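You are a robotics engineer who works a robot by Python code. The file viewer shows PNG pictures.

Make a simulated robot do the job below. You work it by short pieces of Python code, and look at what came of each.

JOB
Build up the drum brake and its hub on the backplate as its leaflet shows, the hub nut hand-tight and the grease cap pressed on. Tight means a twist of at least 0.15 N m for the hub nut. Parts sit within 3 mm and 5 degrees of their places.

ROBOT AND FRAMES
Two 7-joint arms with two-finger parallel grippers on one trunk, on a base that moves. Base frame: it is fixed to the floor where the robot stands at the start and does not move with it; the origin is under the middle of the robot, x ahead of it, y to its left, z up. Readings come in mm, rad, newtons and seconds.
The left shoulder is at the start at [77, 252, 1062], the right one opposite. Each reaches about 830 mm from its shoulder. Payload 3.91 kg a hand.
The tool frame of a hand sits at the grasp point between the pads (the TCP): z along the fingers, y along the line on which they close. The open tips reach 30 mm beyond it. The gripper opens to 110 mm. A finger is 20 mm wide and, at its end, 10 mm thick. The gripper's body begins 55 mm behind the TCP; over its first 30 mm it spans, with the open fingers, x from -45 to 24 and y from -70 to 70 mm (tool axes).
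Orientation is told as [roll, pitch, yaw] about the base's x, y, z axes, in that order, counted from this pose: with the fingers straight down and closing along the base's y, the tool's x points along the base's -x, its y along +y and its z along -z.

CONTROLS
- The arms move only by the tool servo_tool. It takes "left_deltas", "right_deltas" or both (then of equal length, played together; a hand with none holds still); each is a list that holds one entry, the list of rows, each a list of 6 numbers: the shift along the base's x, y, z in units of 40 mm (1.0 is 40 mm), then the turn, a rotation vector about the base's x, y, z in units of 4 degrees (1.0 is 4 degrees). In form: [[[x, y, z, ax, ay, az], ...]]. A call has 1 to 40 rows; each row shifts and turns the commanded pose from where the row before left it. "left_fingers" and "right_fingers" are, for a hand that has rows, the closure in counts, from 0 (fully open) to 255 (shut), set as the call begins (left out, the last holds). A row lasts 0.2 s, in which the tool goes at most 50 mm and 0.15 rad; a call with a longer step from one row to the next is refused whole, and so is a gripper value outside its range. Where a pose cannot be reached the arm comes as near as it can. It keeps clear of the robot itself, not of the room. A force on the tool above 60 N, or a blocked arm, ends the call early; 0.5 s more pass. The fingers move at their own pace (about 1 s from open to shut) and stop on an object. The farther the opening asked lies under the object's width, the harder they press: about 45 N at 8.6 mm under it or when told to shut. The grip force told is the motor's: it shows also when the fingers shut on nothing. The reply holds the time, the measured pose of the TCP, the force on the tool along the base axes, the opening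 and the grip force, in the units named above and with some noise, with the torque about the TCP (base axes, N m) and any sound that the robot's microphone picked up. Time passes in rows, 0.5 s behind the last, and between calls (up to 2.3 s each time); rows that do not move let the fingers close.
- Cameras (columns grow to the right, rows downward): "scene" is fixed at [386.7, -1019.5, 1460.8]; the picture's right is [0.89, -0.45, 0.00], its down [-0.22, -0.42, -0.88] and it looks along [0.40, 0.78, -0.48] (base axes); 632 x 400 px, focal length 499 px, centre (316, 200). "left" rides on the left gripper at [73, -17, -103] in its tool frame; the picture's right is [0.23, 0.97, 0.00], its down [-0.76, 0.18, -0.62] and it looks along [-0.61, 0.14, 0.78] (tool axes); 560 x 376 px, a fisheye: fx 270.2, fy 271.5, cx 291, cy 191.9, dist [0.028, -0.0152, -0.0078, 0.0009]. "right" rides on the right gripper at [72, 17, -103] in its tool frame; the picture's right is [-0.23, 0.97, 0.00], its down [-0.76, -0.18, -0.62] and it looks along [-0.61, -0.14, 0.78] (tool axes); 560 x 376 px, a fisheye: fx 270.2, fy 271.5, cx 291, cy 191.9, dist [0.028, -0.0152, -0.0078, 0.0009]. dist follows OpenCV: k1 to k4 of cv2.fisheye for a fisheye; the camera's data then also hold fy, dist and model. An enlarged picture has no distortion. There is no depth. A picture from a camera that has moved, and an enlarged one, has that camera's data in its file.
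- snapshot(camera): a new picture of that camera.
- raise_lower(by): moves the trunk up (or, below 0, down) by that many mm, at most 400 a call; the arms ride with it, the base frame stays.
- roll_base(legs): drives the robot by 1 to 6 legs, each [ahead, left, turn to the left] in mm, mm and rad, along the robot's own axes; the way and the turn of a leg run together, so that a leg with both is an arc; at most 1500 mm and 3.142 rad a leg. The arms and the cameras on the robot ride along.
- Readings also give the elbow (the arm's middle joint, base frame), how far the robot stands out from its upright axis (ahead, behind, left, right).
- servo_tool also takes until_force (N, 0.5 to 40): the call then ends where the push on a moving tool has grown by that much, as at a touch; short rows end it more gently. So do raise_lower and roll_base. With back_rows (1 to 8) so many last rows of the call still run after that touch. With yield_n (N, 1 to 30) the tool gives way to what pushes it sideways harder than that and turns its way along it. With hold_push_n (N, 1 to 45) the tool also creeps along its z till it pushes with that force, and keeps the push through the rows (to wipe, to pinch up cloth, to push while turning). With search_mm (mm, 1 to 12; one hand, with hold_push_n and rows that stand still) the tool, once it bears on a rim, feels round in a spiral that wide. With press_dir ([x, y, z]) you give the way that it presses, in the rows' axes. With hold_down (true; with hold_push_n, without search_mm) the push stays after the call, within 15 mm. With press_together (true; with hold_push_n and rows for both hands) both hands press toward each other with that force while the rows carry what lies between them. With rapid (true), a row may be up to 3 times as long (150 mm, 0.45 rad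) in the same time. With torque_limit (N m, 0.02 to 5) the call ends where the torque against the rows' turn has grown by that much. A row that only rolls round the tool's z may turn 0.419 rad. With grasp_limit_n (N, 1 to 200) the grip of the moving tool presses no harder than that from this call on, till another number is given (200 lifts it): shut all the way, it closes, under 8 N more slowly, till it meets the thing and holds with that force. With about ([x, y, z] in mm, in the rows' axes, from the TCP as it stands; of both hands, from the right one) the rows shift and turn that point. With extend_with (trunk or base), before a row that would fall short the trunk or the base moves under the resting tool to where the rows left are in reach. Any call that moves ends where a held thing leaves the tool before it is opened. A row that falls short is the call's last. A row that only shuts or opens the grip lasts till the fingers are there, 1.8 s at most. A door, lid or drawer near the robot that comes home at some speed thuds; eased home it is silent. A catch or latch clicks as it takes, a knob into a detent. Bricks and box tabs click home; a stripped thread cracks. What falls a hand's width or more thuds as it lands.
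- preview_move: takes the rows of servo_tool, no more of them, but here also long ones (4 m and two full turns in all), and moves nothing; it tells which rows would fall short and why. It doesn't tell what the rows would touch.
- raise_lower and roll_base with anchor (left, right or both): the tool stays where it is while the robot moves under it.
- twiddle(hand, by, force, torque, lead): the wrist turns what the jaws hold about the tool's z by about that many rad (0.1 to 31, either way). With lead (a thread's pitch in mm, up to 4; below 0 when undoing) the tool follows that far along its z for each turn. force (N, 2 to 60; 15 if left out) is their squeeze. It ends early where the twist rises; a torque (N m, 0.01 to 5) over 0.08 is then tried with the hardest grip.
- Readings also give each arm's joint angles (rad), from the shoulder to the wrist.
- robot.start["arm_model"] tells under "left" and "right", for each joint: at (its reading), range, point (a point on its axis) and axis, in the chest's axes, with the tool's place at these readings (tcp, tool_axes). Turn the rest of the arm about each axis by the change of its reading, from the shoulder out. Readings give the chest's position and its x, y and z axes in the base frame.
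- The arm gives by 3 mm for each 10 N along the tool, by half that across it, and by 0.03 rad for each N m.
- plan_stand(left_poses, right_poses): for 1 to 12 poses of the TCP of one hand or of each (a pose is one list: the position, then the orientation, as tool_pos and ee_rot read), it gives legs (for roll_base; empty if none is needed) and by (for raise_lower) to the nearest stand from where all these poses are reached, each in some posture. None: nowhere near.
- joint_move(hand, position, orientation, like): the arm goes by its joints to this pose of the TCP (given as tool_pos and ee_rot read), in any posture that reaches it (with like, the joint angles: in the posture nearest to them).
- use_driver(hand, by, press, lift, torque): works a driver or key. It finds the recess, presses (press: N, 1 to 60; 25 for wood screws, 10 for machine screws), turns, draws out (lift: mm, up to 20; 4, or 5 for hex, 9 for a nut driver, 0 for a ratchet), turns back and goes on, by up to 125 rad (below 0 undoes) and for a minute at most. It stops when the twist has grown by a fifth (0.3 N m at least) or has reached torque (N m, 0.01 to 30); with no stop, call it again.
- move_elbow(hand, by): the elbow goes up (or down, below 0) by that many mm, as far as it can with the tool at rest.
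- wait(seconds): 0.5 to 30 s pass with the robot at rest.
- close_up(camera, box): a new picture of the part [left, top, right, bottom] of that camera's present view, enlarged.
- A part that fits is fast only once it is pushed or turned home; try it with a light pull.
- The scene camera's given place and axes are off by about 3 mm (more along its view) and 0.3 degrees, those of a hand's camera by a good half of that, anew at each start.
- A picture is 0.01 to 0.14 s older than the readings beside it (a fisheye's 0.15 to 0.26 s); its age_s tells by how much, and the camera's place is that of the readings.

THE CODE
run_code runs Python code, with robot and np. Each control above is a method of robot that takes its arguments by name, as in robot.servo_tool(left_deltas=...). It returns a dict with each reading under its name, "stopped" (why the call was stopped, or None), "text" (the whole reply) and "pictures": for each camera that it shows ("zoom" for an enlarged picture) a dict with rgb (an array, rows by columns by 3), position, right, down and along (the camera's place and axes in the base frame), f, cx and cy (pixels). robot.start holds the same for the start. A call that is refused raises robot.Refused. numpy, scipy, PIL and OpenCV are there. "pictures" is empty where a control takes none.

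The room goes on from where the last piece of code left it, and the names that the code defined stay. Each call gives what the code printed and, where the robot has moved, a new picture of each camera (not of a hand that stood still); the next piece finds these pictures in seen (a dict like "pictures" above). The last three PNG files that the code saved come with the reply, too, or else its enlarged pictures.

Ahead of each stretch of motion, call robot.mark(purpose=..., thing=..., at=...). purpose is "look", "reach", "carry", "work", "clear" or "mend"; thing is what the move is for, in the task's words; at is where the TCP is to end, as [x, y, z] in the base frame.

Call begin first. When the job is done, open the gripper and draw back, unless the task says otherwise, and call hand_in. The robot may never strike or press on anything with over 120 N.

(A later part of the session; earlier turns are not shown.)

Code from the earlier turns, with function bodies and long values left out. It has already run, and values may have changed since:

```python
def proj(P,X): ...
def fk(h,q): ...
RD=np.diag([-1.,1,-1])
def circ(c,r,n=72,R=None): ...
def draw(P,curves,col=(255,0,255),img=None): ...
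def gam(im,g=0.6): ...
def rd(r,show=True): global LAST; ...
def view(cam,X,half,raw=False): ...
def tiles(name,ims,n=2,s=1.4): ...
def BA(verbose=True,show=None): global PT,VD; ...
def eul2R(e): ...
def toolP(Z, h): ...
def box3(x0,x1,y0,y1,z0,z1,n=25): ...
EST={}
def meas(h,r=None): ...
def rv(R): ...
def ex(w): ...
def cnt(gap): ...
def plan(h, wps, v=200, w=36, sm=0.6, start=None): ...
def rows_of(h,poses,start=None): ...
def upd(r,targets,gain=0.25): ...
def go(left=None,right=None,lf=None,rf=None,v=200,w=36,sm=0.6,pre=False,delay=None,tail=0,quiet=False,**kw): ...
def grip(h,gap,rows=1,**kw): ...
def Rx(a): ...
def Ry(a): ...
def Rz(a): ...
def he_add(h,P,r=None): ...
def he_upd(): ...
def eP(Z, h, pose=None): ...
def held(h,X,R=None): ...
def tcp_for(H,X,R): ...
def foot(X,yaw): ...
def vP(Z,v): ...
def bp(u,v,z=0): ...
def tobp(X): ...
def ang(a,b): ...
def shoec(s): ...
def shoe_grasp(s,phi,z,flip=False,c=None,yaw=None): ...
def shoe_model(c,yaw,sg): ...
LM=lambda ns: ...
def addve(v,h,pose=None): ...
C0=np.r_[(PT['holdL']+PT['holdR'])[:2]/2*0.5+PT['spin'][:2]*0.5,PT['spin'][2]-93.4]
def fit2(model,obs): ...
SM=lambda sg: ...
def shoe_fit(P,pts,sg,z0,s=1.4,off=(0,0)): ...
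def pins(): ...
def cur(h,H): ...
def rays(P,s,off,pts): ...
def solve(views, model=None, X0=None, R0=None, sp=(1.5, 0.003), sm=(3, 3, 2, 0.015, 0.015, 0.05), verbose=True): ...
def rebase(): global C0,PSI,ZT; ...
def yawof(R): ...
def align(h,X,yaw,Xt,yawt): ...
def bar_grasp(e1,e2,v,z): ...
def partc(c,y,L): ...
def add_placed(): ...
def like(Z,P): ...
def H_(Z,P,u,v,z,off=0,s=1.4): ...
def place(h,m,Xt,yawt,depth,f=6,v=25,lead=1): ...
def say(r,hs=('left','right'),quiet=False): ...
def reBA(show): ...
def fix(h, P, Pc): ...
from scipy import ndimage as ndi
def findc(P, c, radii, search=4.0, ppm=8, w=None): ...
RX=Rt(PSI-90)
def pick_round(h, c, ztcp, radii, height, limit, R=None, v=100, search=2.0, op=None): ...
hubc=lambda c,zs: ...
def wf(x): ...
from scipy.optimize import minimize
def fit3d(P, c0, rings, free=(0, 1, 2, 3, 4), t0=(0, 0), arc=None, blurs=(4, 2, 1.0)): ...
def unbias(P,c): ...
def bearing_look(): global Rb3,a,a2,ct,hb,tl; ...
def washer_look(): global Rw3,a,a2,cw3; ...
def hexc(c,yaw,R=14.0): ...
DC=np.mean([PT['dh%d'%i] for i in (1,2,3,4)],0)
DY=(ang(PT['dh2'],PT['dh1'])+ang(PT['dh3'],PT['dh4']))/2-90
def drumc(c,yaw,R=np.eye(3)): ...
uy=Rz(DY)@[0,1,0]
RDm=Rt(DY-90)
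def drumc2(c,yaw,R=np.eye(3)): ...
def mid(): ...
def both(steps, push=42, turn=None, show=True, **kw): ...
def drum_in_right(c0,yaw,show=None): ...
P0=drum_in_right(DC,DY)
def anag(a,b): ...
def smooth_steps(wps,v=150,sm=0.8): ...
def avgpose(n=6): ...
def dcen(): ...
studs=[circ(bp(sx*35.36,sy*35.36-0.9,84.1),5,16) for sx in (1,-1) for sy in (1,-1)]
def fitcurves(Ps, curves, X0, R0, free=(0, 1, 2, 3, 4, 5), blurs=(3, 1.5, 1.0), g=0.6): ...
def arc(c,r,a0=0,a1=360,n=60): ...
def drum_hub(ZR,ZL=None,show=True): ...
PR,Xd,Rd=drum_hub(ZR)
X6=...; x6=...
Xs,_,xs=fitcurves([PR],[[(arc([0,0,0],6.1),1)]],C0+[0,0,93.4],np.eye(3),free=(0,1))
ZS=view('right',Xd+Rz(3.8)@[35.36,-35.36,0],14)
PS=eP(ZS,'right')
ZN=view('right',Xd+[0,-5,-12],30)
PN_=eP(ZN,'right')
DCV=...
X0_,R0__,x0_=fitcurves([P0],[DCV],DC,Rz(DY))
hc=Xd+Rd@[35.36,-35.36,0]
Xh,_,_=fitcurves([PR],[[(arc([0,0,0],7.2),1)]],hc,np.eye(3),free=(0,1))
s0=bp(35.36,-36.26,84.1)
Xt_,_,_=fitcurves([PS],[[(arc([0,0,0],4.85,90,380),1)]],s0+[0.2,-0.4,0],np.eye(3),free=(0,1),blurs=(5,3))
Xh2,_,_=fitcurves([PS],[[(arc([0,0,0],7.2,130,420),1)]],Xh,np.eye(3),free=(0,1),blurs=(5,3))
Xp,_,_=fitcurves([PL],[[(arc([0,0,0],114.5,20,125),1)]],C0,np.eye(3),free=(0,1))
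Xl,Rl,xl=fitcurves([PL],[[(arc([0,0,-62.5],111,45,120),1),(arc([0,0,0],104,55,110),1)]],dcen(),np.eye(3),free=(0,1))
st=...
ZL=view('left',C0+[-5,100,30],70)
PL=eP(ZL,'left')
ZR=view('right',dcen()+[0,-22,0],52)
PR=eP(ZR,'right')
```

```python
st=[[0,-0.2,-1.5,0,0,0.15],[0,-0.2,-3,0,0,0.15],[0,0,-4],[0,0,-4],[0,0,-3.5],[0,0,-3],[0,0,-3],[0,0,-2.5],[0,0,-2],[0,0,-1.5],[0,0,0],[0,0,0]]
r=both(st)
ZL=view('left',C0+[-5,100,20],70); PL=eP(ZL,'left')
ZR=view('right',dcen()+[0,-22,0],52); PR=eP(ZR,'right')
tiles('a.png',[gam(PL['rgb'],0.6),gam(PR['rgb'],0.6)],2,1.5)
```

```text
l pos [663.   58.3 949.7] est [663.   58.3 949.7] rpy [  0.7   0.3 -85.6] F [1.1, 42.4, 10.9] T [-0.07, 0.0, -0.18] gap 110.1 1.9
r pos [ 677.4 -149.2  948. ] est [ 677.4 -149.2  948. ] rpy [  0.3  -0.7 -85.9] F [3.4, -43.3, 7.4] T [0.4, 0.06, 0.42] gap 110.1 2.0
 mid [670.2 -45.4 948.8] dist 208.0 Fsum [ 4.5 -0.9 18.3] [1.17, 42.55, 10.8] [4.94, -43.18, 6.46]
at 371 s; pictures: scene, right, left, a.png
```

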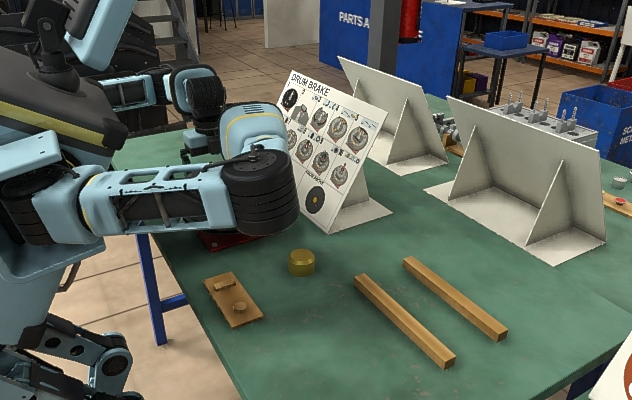

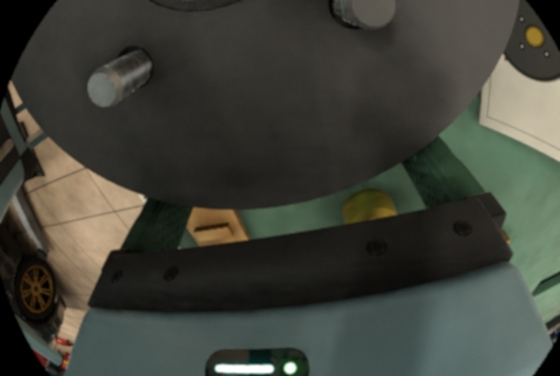

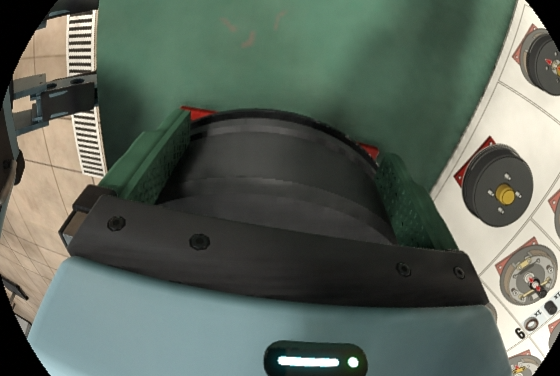

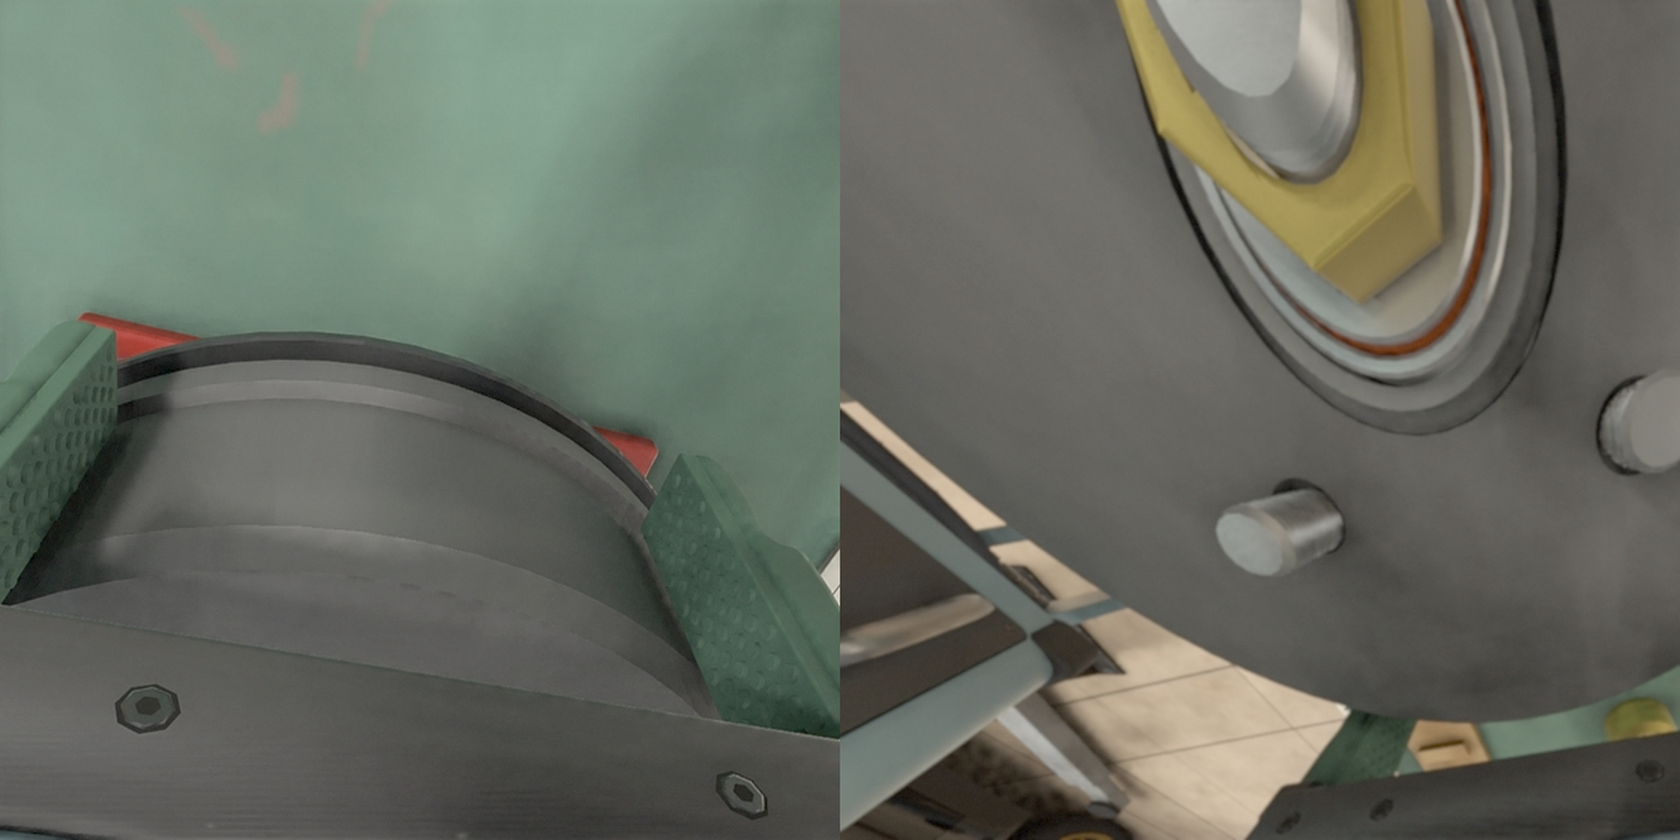

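```python
DCV2=[(arc([0,0,0],27.7,200,370),1),(arc([0,0,0],104,215,285),1),(arc([-35.36,-35.36,0],7.2,-60,110),.4)]
Xd,Rd,xd=fitcurves([PR],[DCV2],dcen(),Rz(3.3),free=(0,1,2)); print('drum',Xd,tobp(Xd))
for sx in (-1,1):
    ZS=view('right',Xd+Rd@[sx*35.36,-35.36,10],16); PS=eP(ZS,'right'); globals()['PS%d'%(sx+1)]=PS
ZN=view('right',Xd+[8,-20,0],24); PN_=eP(ZN,'right')
cs=[circ(Xd+Rd@[sx*35.36,-35.36,z],4.85,24) for sx in (-1,1) for z in (20,)]
hl=[circ(Xd+Rd@[sx*35.36,-35.36,0],7.2,30) for sx in (-1,1)]+[circ(Xd,27.7,90)]
tiles('a.png',[draw(P_,cs,(0,255,0),draw(P_,hl,img=gam(P_['rgb'],0.6))) for P_ in (PS0,PS2,PN_)],3,1.0)
```

```text
drum [670.63 -45.9  967.02] [ 0.57 -0.39 66.37]
at 371 s; pictures: a.png
```

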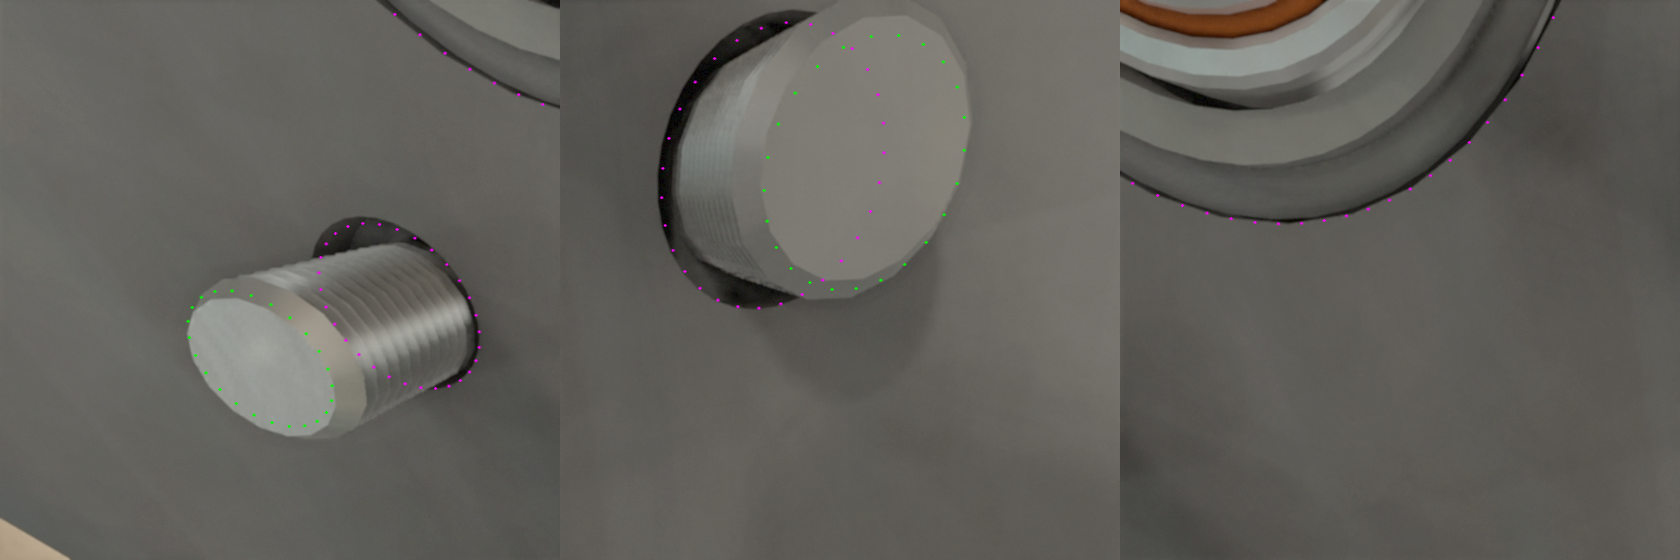

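```python
Zs=view('scene',[738,-272,868],45)
CAP=np.array([738,-272,885.6])
def capc(c,R=np.eye(3)):
    return [np.array(c)+x@R.T for x in (circ([0,0,0],22,50),circ([0,0,-4],26.3,50),circ([0,0,-35.8],26.3,50))]
tiles('a.png',[draw(Zs,capc(CAP))],1,1.5)
pl_,pr_=meas('left')[0],meas('right')[0]
wl=[(pl_+18*uy+[0,0,3],RDm,50),(pl_+40*uy+[-5,0,25],RDm),(np.array([610,215,1060.]),RDm)]
wr=[(pr_-18*uy+[0,0,3],RDm,50),(CAP+[0,0,62],RX)]
go(left=wl,right=wr,pre=True,v=160)
go(right=wr+[(CAP+[0,0,4],RX),(CAP+[0,0,160],RX),(C0+[0,0,150],RX),(C0+[0,0,100],RX)],left=wl,pre=True,v=300)
```

```text
11 rows every row is in reach
16 rows every row is in reach
at 371 s; pictures: scene, a.png
```

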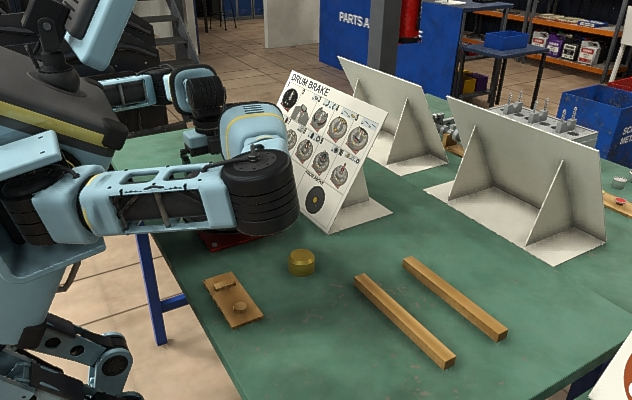

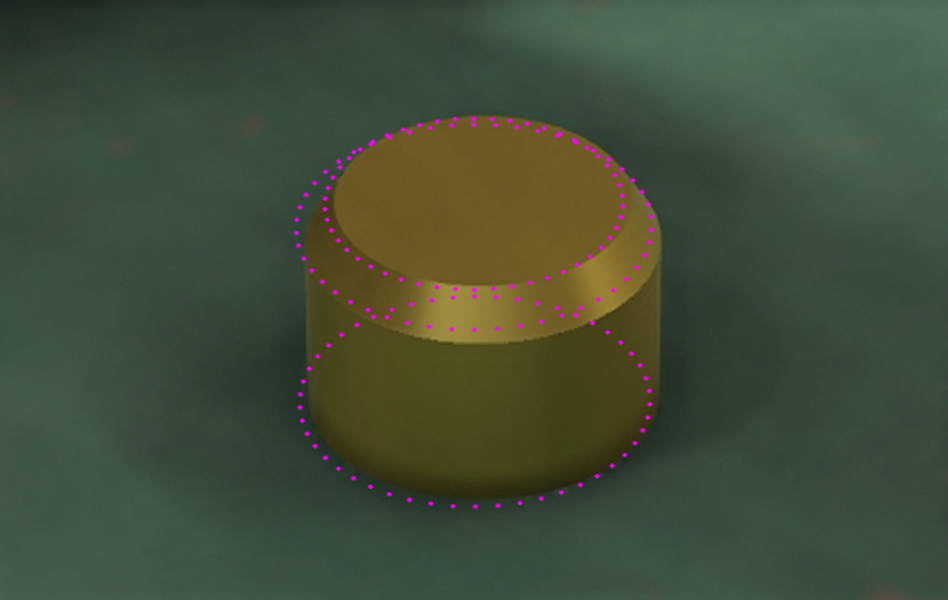

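```python
CAP=np.array([739.5,-271.5,885.6])
robot.mark(purpose='clear',thing='drum',at=[float(x) for x in pr_-24*uy+[0,0,5]])
for h in ('left','right'): EST[h]=meas(h)
r=go(left=[(pl_+24*uy+[0,0,5],RDm)],right=[(pr_-24*uy+[0,0,5],RDm)],v=50,sm=0.4)
if max(np.abs(r['left_contact_force']).max(),np.abs(r['right_contact_force']).max())<4:
    for h in ('left','right'): EST[h]=meas(h)
    robot.mark(purpose='reach',thing='grease cap',at=[float(x) for x in CAP+[0,0,2]])
    r=go(left=[(pl_+50*uy+[-5,0,30],RDm),(np.array([615,205,1060.]),RDm)],right=[(CAP+[-8,12,66],RX),(CAP+[0,0,48],RX)],rf=76,v=170)
    Z=view('right',CAP+[0,0,-8],45); P=eP(Z,'right')
    c,_,_=fit3d(P,CAP,[(22,0)],free=(0,1)); print(c)
    ZS_=view('scene',C0+[0,0,50],110)
    tiles('a.png',[draw(P,capc(c)),ZS_],2,1.3)
```

```text
! left off target by [ -1.95 -11.45  -3.  ] [-0.71  0.36 -0.17]
  ! right off target by [-3.55 10.95 -1.  ] [ 0.53 -0.2   0.06]
l pos [659.5  70.8 951.7] est [659.5  70.8 951.7] rpy [ -0.4  -0.7 -86.5] F [0.8, -0.4, -1.1] T [0.02, 0.0, 0.03] gap 109.8 0.0
r pos [ 675.4 -162.2  952. ] est [ 675.4 -162.2  952. ] rpy [  0.2   0.5 -86.2] F [0.0, -0.5, 0.1] T [-0.04, 0.01, -0.03] gap 109.8 0.0
l pos [ 613.   205.2 1060.8] est [ 614.5  205.1 1060.2] rpy [  0.1   0.2 -86.6] F [-0.5, 0.1, 0.3] T [-0.01, 0.01, 0.0] gap 109.8 0.1
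r pos [ 741.6 -270.3  933.9] est [ 740.  -271.2  933.7] rpy [ -0.2   0.1 -86.3] F [0.2, 0.5, 0.3] T [0.0, -0.01, -0.02] gap 75.6 0.0
[ 737.72 -271.94  885.6 ]
at 375 s; pictures: scene, right, left, a.png
```

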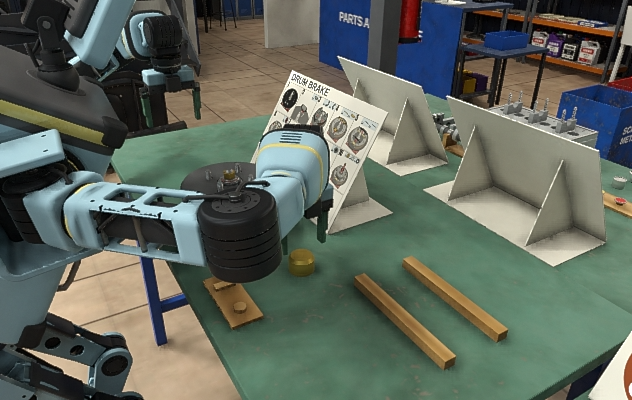

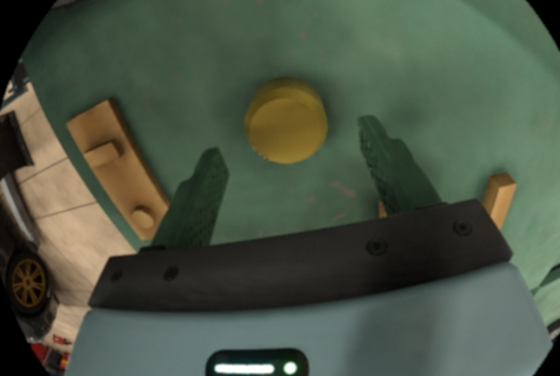

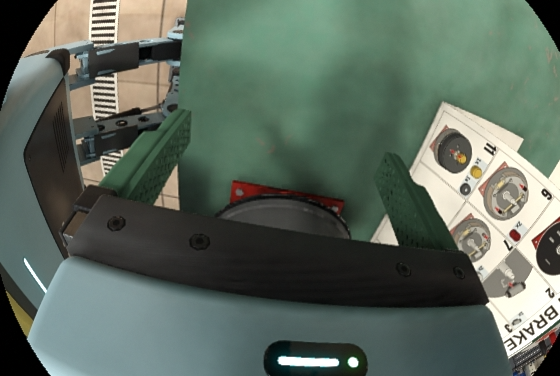

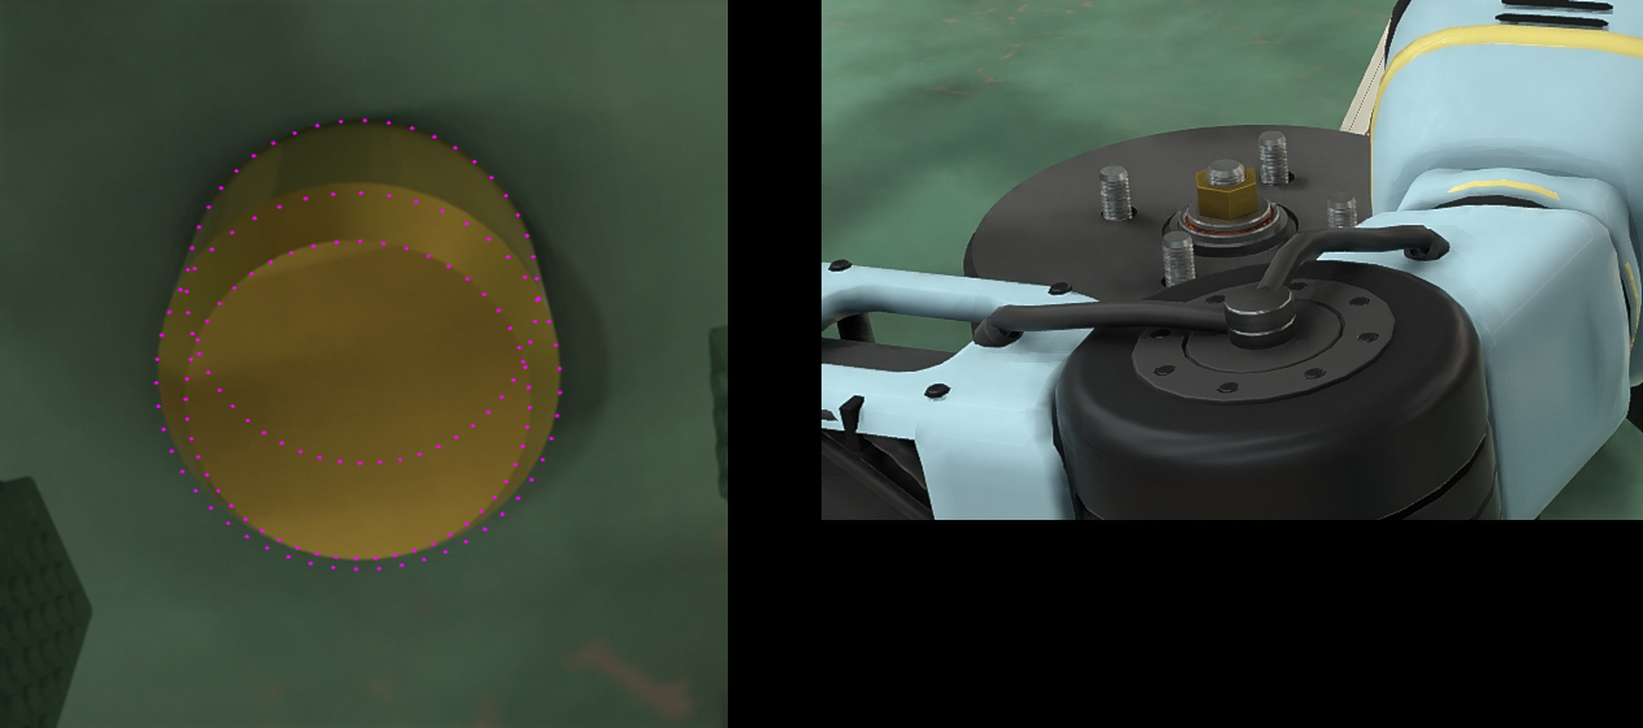

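```python
def capc(c,R=np.eye(3)):
    return [np.array(c)+x@R.T for x in (circ([0,0,0],22,50),circ([0,0,-7],26.3,50),circ([0,0,-35.8],26.3,50))]
r=go(right=[([c[0],c[1],888.3],RX)],v=90,sm=0.4)
r=grip('right',0,grasp_limit_n=35)
Z=view('right',c+[0,0,-10],40); P=eP(Z,'right')
p,Q=EST['right']
CCV=[(arc([0,0,0],22,0,360),1),(arc([0,0,-7],26.3,40,140),.5),(arc([0,0,-35.8],26.3,45,135),.7)]
Xc,Rc_,xc=fitcurves([P],[CCV],np.array([p[0],p[1],885.6]),np.eye(3),free=(0,1,2)); print(Xc,xc)
X5,R5,x5=fitcurves([P],[CCV],Xc,np.eye(3),free=(0,1,2,3,4)); print(X5,x5)
Pcap0=P; Ecap0=EST['right']
tiles('a.png',[draw(P,capc(Xc),img=gam(P['rgb'],0.7))],1,1.5)
```

```text
r pos [ 739.1 -271.9  887.1] est [ 738.1 -271.9  888. ] rpy [ -0.2   0.  -86.3] F [0.1, -0.1, 0.3] T [0.0, 0.01, 0.02] gap 75.6 0.0
r pos [ 738.9 -271.9  886.9] est [ 738.3 -271.9  887.7] rpy [ -0.2   0.  -86.3] F [-0.1, 0.2, 0.2] T [-0.04, 0.0, -0.01] gap 51.9 31.2
[ 738.64 -270.95  886.19] [0.36 0.97 0.59 0.   0.   0.  ]
[ 738.62 -270.92  886.15] [-0.01  0.03 -0.05 -0.23  0.07  0.  ]
at 377 s; pictures: scene, right, a.png
```

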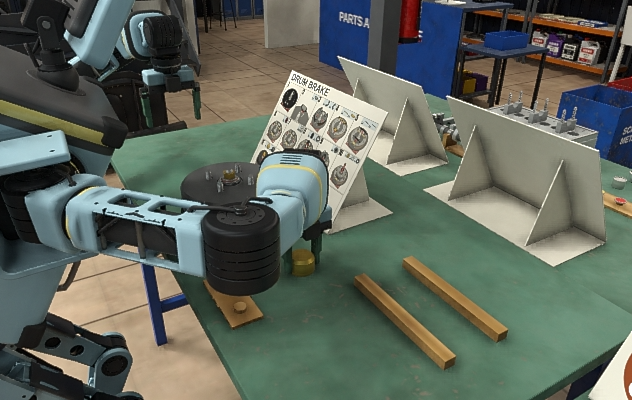

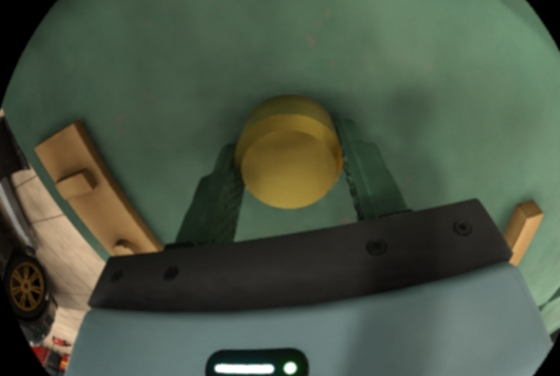

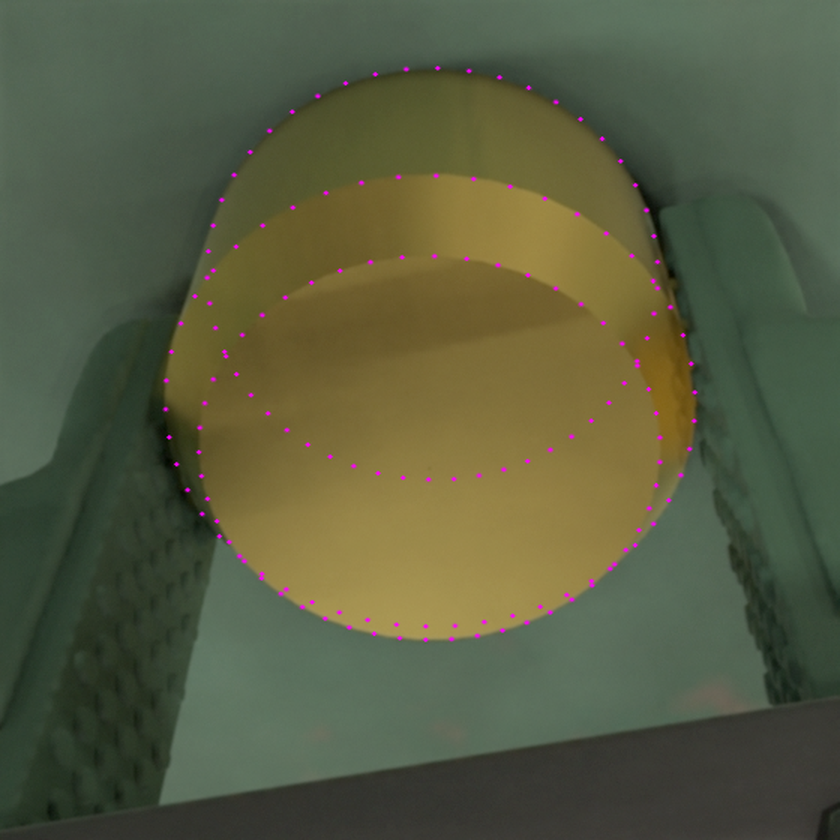

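```python
HCAP=held('right',Xc)   # top centre
print(HCAP[0])
robot.mark(purpose='carry',thing='grease cap',at=[float(x) for x in C0+[0,0,101]])
off_=EST['right'][0]-Xc
top=C0+[0.3,-0.3,93.4+9+35.8]
r=go(right=[(EST['right'][0]+[-4,12,110],RX),(top+off_+[32,-105,8],RX),(top+off_+[0,0,4],RX),(top+off_,RX,60)],v=190,sm=0.6)
def cap_look(name='a.png'):
    Xe,Re=cur('right',HCAP)
    Z=view('right',Xe+[0,12,-38],62); P=eP(Z,'right')
    Xc2,Rc2,x=fitcurves([P],[CCV],Xe,np.eye(3),free=(0,1,2,3,4)); print('cap',Xc2,x)
    return P,Xc2,Rc2
P,Xc2,Rc2=cap_look()
hubm=[circ(bp(sx*35.36,sy*35.36,84.1),4.85,16) for sx in (1,-1) for sy in (1,-1)]+[circ(C0+[0,0,64.1],27.7,60),circ(C0+[0,0,68.2],24.5,60)]
tiles('a.png',[draw(P,hubm,(0,255,0),draw(P,capc(Xc2,Rc2),img=gam(P['rgb'],0.7)))],1,1.7)
```

```text
[0.95 0.43 1.53]
  ! right off target by [  41.42 -136.98   -7.68] [-0.11 -0.12 -0.32]
r pos [ 711.4 -183.8 1032.7] est [ 711.4 -183.8 1032.7] rpy [  0.1  -0.1 -86.5] F [0.1, -1.2, 0.3] T [0.08, 0.0, 0.0] gap 23.6 0.1
  t 379.4 ['heard: thud', 'stopped in row 9 (right hand): the held thing left the tool; the commanded pose is now the measured one']
cap [ 710.03 -185.38 1035.29] [-1.74 -2.55  4.12  1.79 -0.99  0.  ]
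at 380 s; pictures: scene, right, a.png
```

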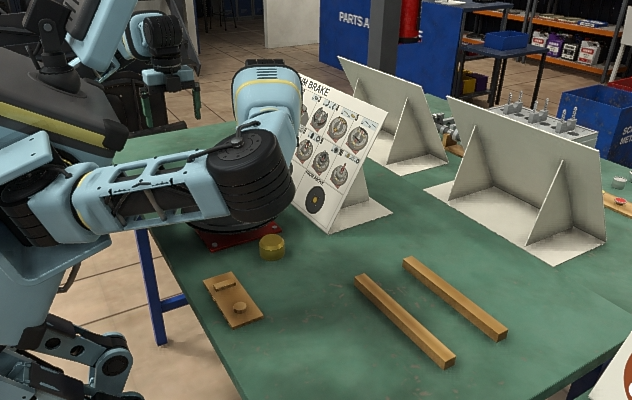

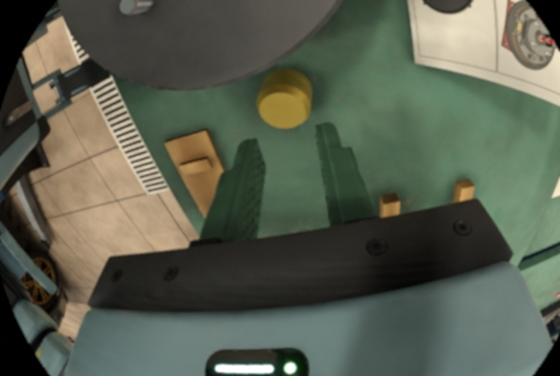

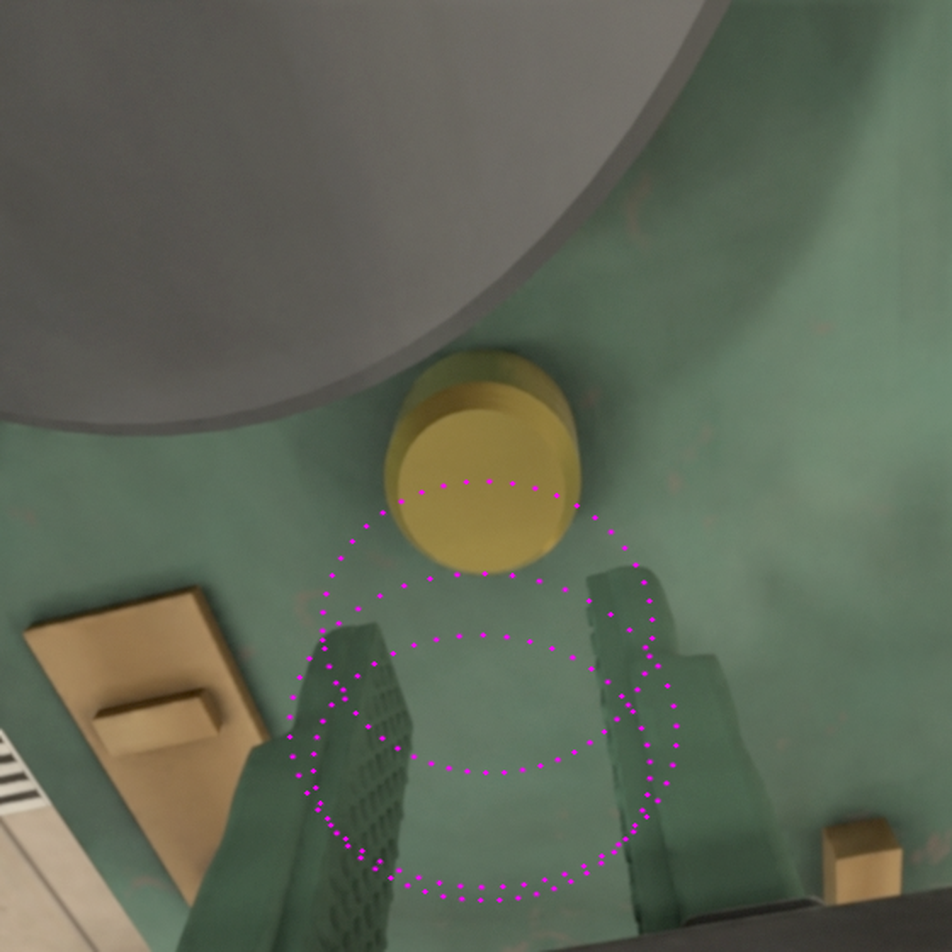

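```python
for h in ('right',): EST[h]=meas(h)
g0=np.array([712,-185,885.6])
Z=view('right',g0+[0,0,-10],45); P=eP(Z,'right')
X0=findc(P,g0,[22],search=14); print(X0)
Xn,Rn_,xn=fitcurves([P],[CCV],X0,np.eye(3),free=(0,1)); print('cap',Xn,'from C0',np.linalg.norm((Xn-C0)[:2]),np.degrees(np.arctan2(*(Xn-C0)[[1,0]])))
Zs=view('scene',Xn+[0,0,-5],60)
Zh=view('scene',meas('left')[0]+[0,0,70],130)
tiles('a.png',[draw(P,capc(Xn)+[circ(C0,114.5,200),circ(C0+[0,0,64],104,200)],img=gam(P['rgb'],0.7)),draw(Zs,capc(Xn),img=gam(Zs['rgb'],0.7)),gam(Zh['rgb'],0.7)],2,1.2)
```

```text
[ 707.85 -188.7   885.6 ]
cap [ 708.14 -189.34  885.6 ] from C0 148.75892875476342 -75.16023590024169
at 380 s; pictures: a.png
```

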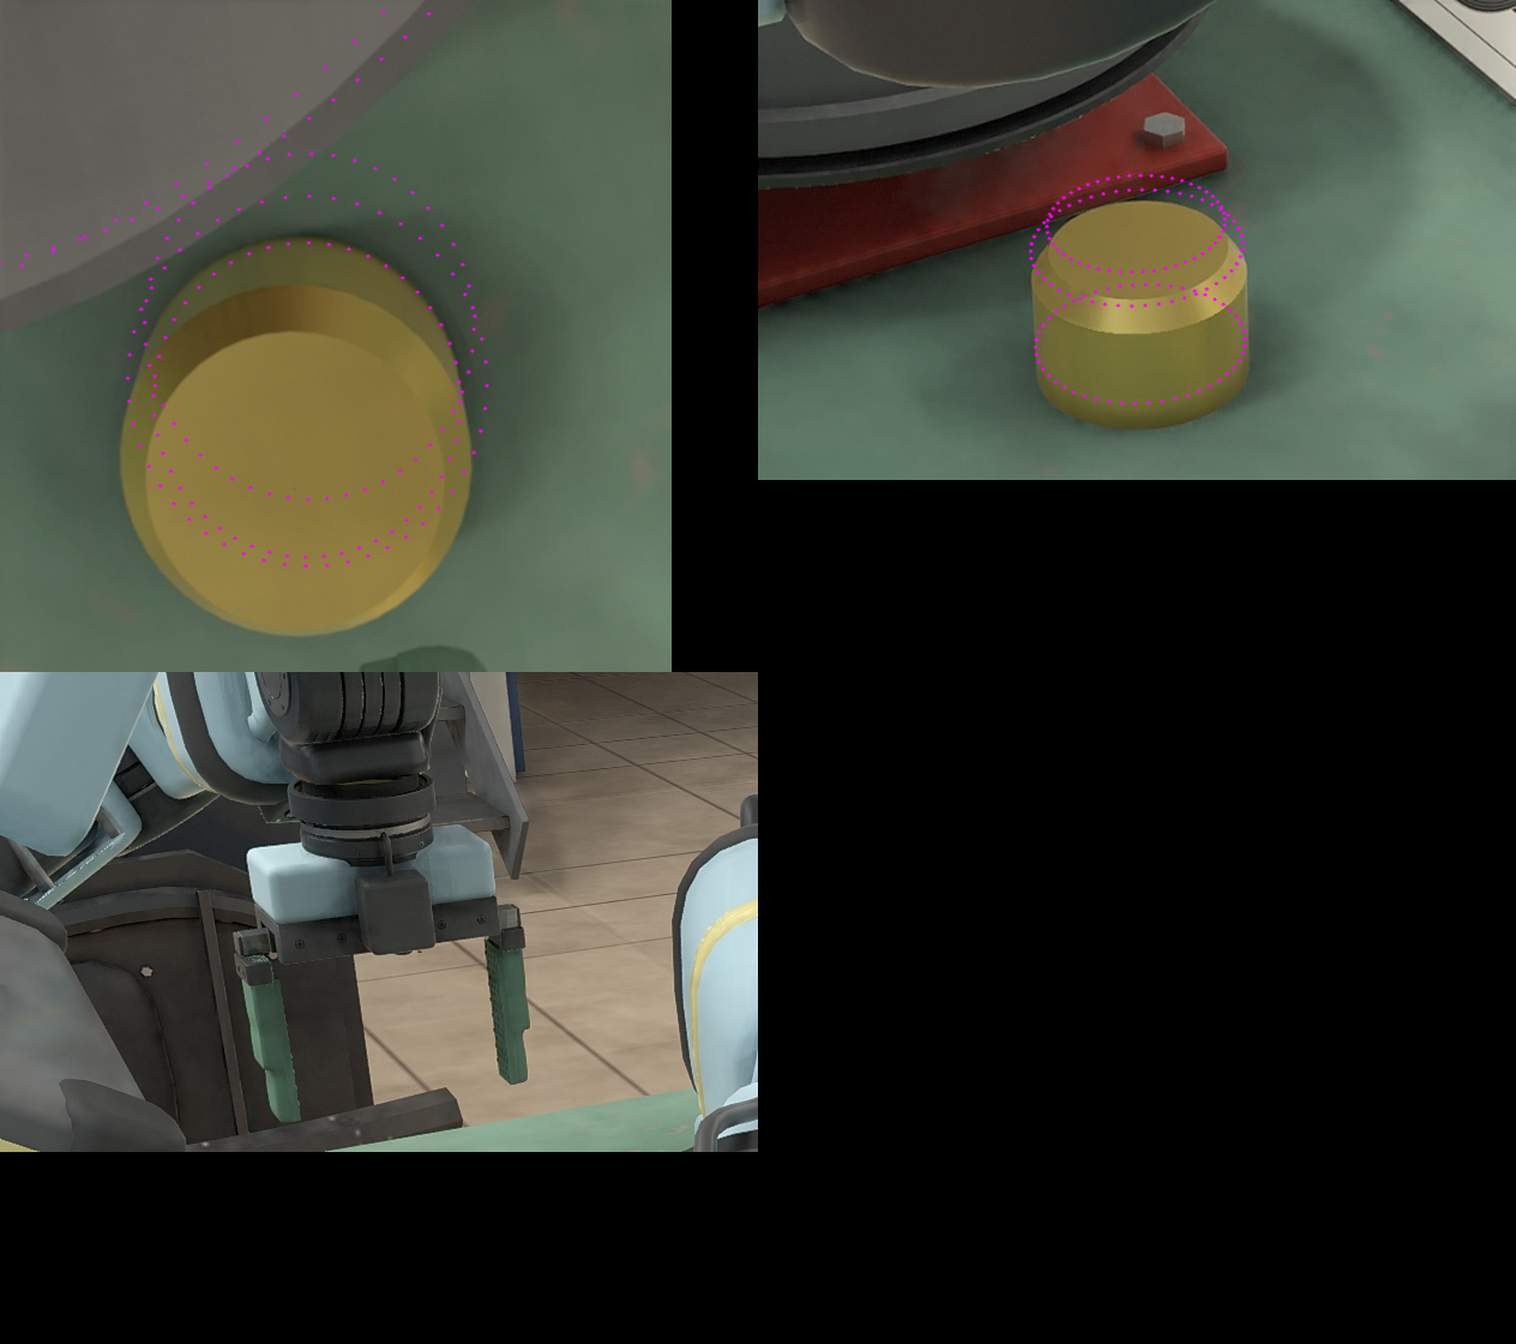

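```python
Xn,Rn_,xn=fitcurves([P],[CCV],np.array([706.,-201.5,885.6]),np.eye(3),free=(0,1)); print('cap',Xn,'from C0',np.linalg.norm((Xn-C0)[:2]))
tiles('a.png',[draw(P,capc(Xn),img=gam(P['rgb'],0.7)),draw(Zs,capc(Xn),img=gam(Zs['rgb'],0.7))],2,1.2)
tcp=np.array([Xn[0],Xn[1],886.5])
for nm,pt in dict(body1=[24,70,-55],body2=[24,-70,-55],body0=[24,0,-55],cam=[72,17,-103],f1=[10,48,30],f2=[10,-48,30]).items():
    w=tcp+RX@np.array(pt,float); print(nm,w.round(0),'r',np.linalg.norm((w-C0)[:2]).round(0))
print('body edge distance',abs((tcp+RX@np.array([24.,0,0])-C0)@(RX@[1,0,0])))
```

```text
cap [ 704.39 -200.35  885.6 ] from C0 158.56604429204788
body1 [ 773. -172.  942.] r 163.0
body2 [ 633. -181.  942.] r 140.0
body0 [ 703. -176.  942.] r 135.0
cam [ 717. -127.  990.] r 94.0
f1 [ 752. -187.  856.] r 163.0
f2 [ 656. -194.  856.] r 149.0
body edge distance 132.73744060880074
at 380 s; pictures: a.png
```

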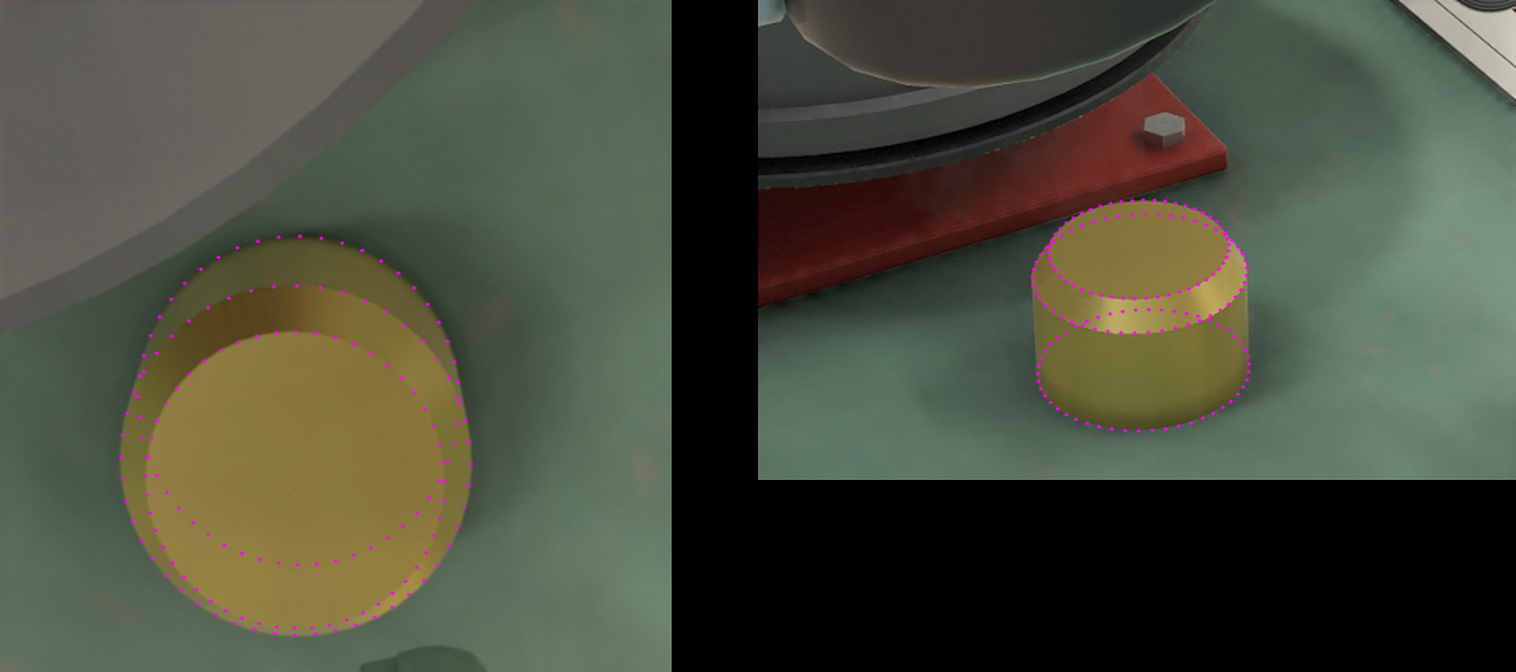

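```python
robot.mark(purpose='mend',thing='grease cap',at=[float(x) for x in tcp])
r=go(right=[(tcp+[0,0,75],RX),(tcp+[0,0,36],RX)],rf=76,v=140,sm=0.5)
Z=view('right',Xn+[0,0,-8],42); P=eP(Z,'right')
X2,_,x2=fitcurves([P],[CCV],Xn,np.eye(3),free=(0,1)); print('cap',X2)
if np.linalg.norm(X2-Xn)<4:
    r=go(right=[([X2[0],X2[1],900],RX),([X2[0],X2[1],886.0],RX)],v=25,sm=0.2,until_force=5)
    if not r['stopped']:
        r=grip('right',0,grasp_limit_n=200)
        Z=view('right',X2+[0,0,-10],40); P=eP(Z,'right'); p,Q=EST['right']
        Xc,Rc_,xc=fitcurves([P],[CCV],np.array([p[0],p[1],885.6]),np.eye(3),free=(0,1,2,3,4)); print(Xc,xc)
        HCAP=held('right',Xc); print(HCAP[0])
tiles('a.png',[draw(P,capc(Xc),img=gam(P['rgb'],0.7))],1,1.3)
```

```text
r pos [ 706.3 -199.4  922.6] est [ 704.9 -200.1  922.5] rpy [ -0.1  -0.2 -85.9] F [-0.1, -0.4, -0.3] T [0.0, 0.01, -0.01] gap 76.0 0.0
cap [ 702.71 -200.27  885.6 ]
r pos [ 705.1 -198.9  885.8] est [ 703.3 -199.9  886. ] rpy [ -0.1  -0.2 -85.9] F [0.0, 0.4, -0.6] T [0.01, 0.0, 0.0] gap 76.0 0.1
r pos [ 705.  -198.8  885.8] est [ 703.7 -199.6  885.9] rpy [ -0.3  -0.1 -86.1] F [-0.1, 0.7, -0.2] T [0.0, -0.01, 0.0] gap 51.7 44.9
[ 704.31 -200.74  886.1 ] [ 0.58 -1.09  0.5   0.86  0.93  0.  ]
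[-1.13  0.5  -0.19]
at 385 s; pictures: scene, right, a.png
```

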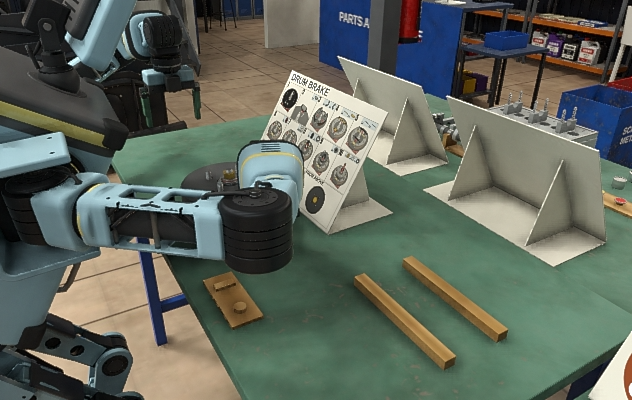

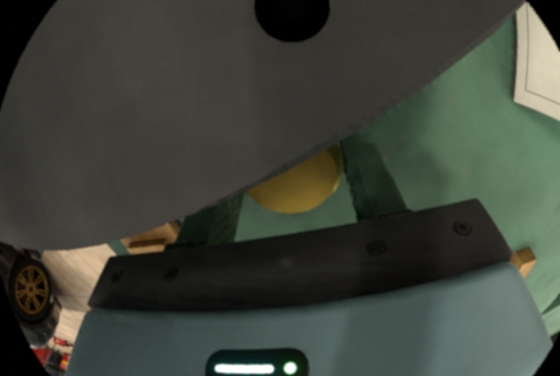

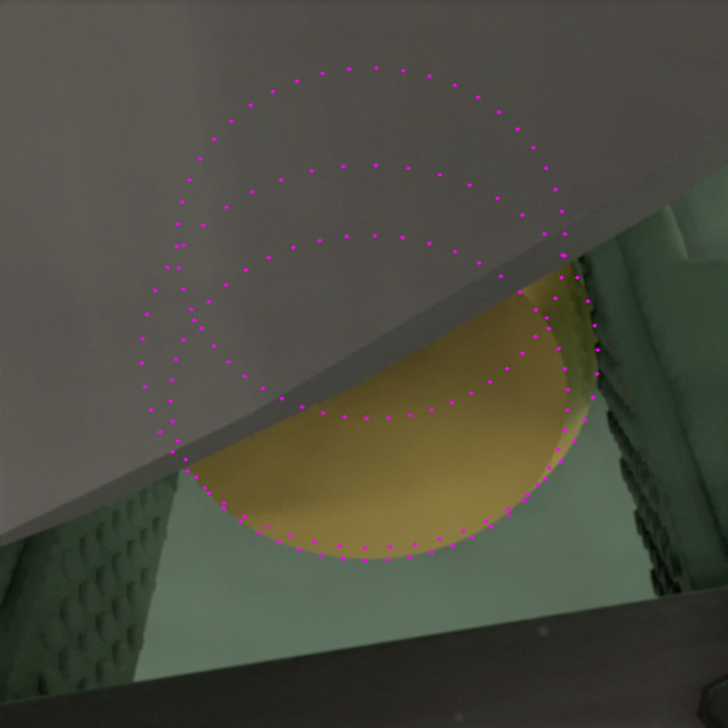

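```python
p,Q=EST['right']
r=go(right=[(p+[0,0,35],RX)],v=60,sm=0.4,tail=4)
print(r.get('right_mean force'))
Xe,_=cur('right',HCAP)
Z=view('right',Xe+[0,0,-10],40); P=eP(Z,'right')
Xc2,Rc2,x=fitcurves([P],[CCV],Xe,np.eye(3),free=(0,1,2,3,4)); print('cap',Xc2,x); print(held('right',Xc2)[0])
tiles('a.png',[draw(P,capc(Xc2,Rc2),img=gam(P['rgb'],0.7))],1,1.3)
```

```text
r pos [ 704.3 -197.3  920.9] est [ 703.9 -199.1  920.9] rpy [ -0.3  -0.1 -86.1] F [0.6, 0.5, -0.1] T [0.0, -0.01, 0.01] gap 51.7 44.2
[0.04, 0.06, -0.43]
cap [ 704.26 -199.16  921.73] [-0.19  0.99  0.63 -0.26 -0.31  0.  ]
[-0.13  0.38 -0.82]
at 387 s; pictures: scene, right, a.png
```

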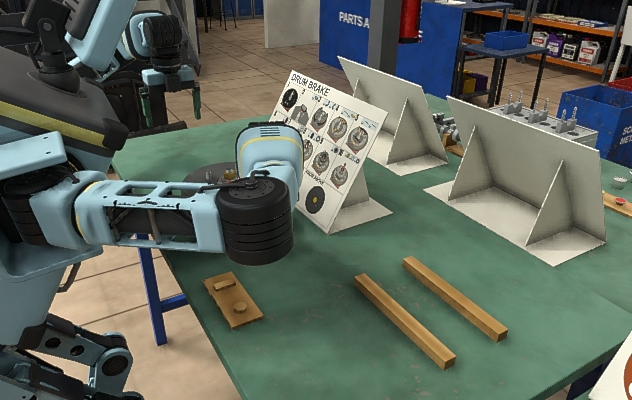

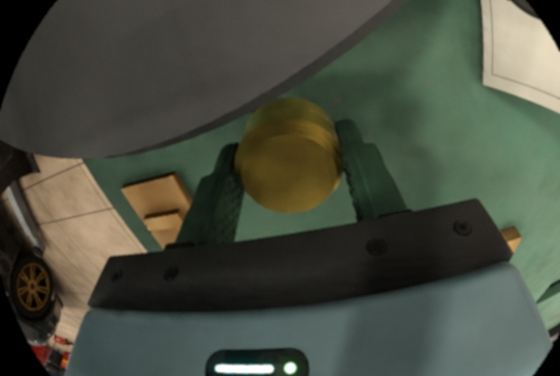

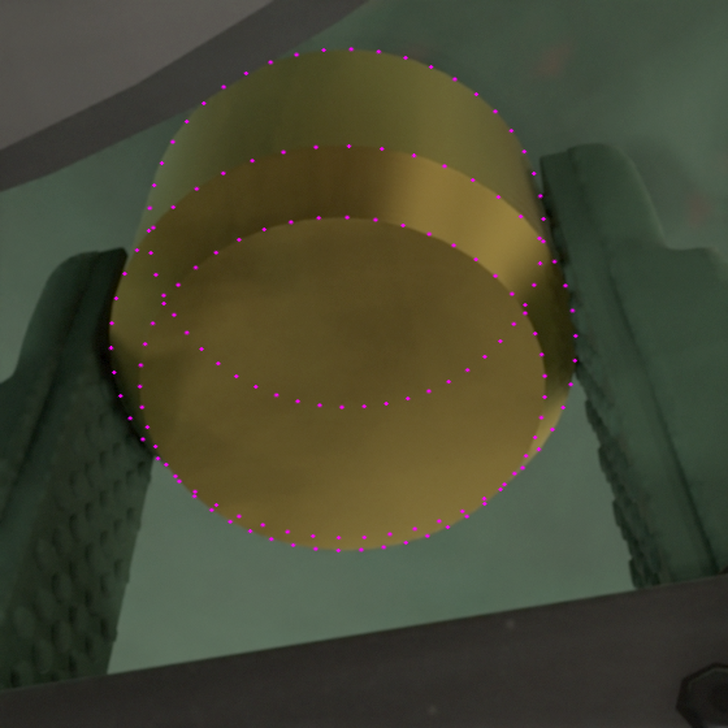

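```python
HCAP=held('right',Xc2)
robot.mark(purpose='carry',thing='grease cap',at=[float(x) for x in C0+[0,0,99]])
off_=EST['right'][0]-Xc2
top=C0+[0.3,-0.3,93.4+9+35.8]
r=go(right=[(EST['right'][0]+[0,0,85],RX),(top+off_+[24,-108,2],RX),(top+off_+[0,0,2],RX)],v=110,sm=0.6)
if not r['stopped']:
    P,Xc2,Rc2=cap_look(); print(held('right',Xc2)[0])
    tiles('a.png',[draw(P,hubm,(0,255,0),draw(P,capc(Xc2,Rc2),img=gam(P['rgb'],0.7)))],1,1.7)
```

```text
r pos [ 669.3  -45.9 1040.8] est [ 669.8  -45.8 1040.2] rpy [ -0.2  -0.1 -86.2] F [0.7, 0.0, -0.8] T [0.02, -0.01, 0.0] gap 51.7 45.3
cap [ 670.21  -45.78 1041.27] [ 0.04  0.11  0.23 -0.31 -0.18  0.  ]
[-0.02  0.43 -1.05]
at 391 s; pictures: scene, right, a.png
```

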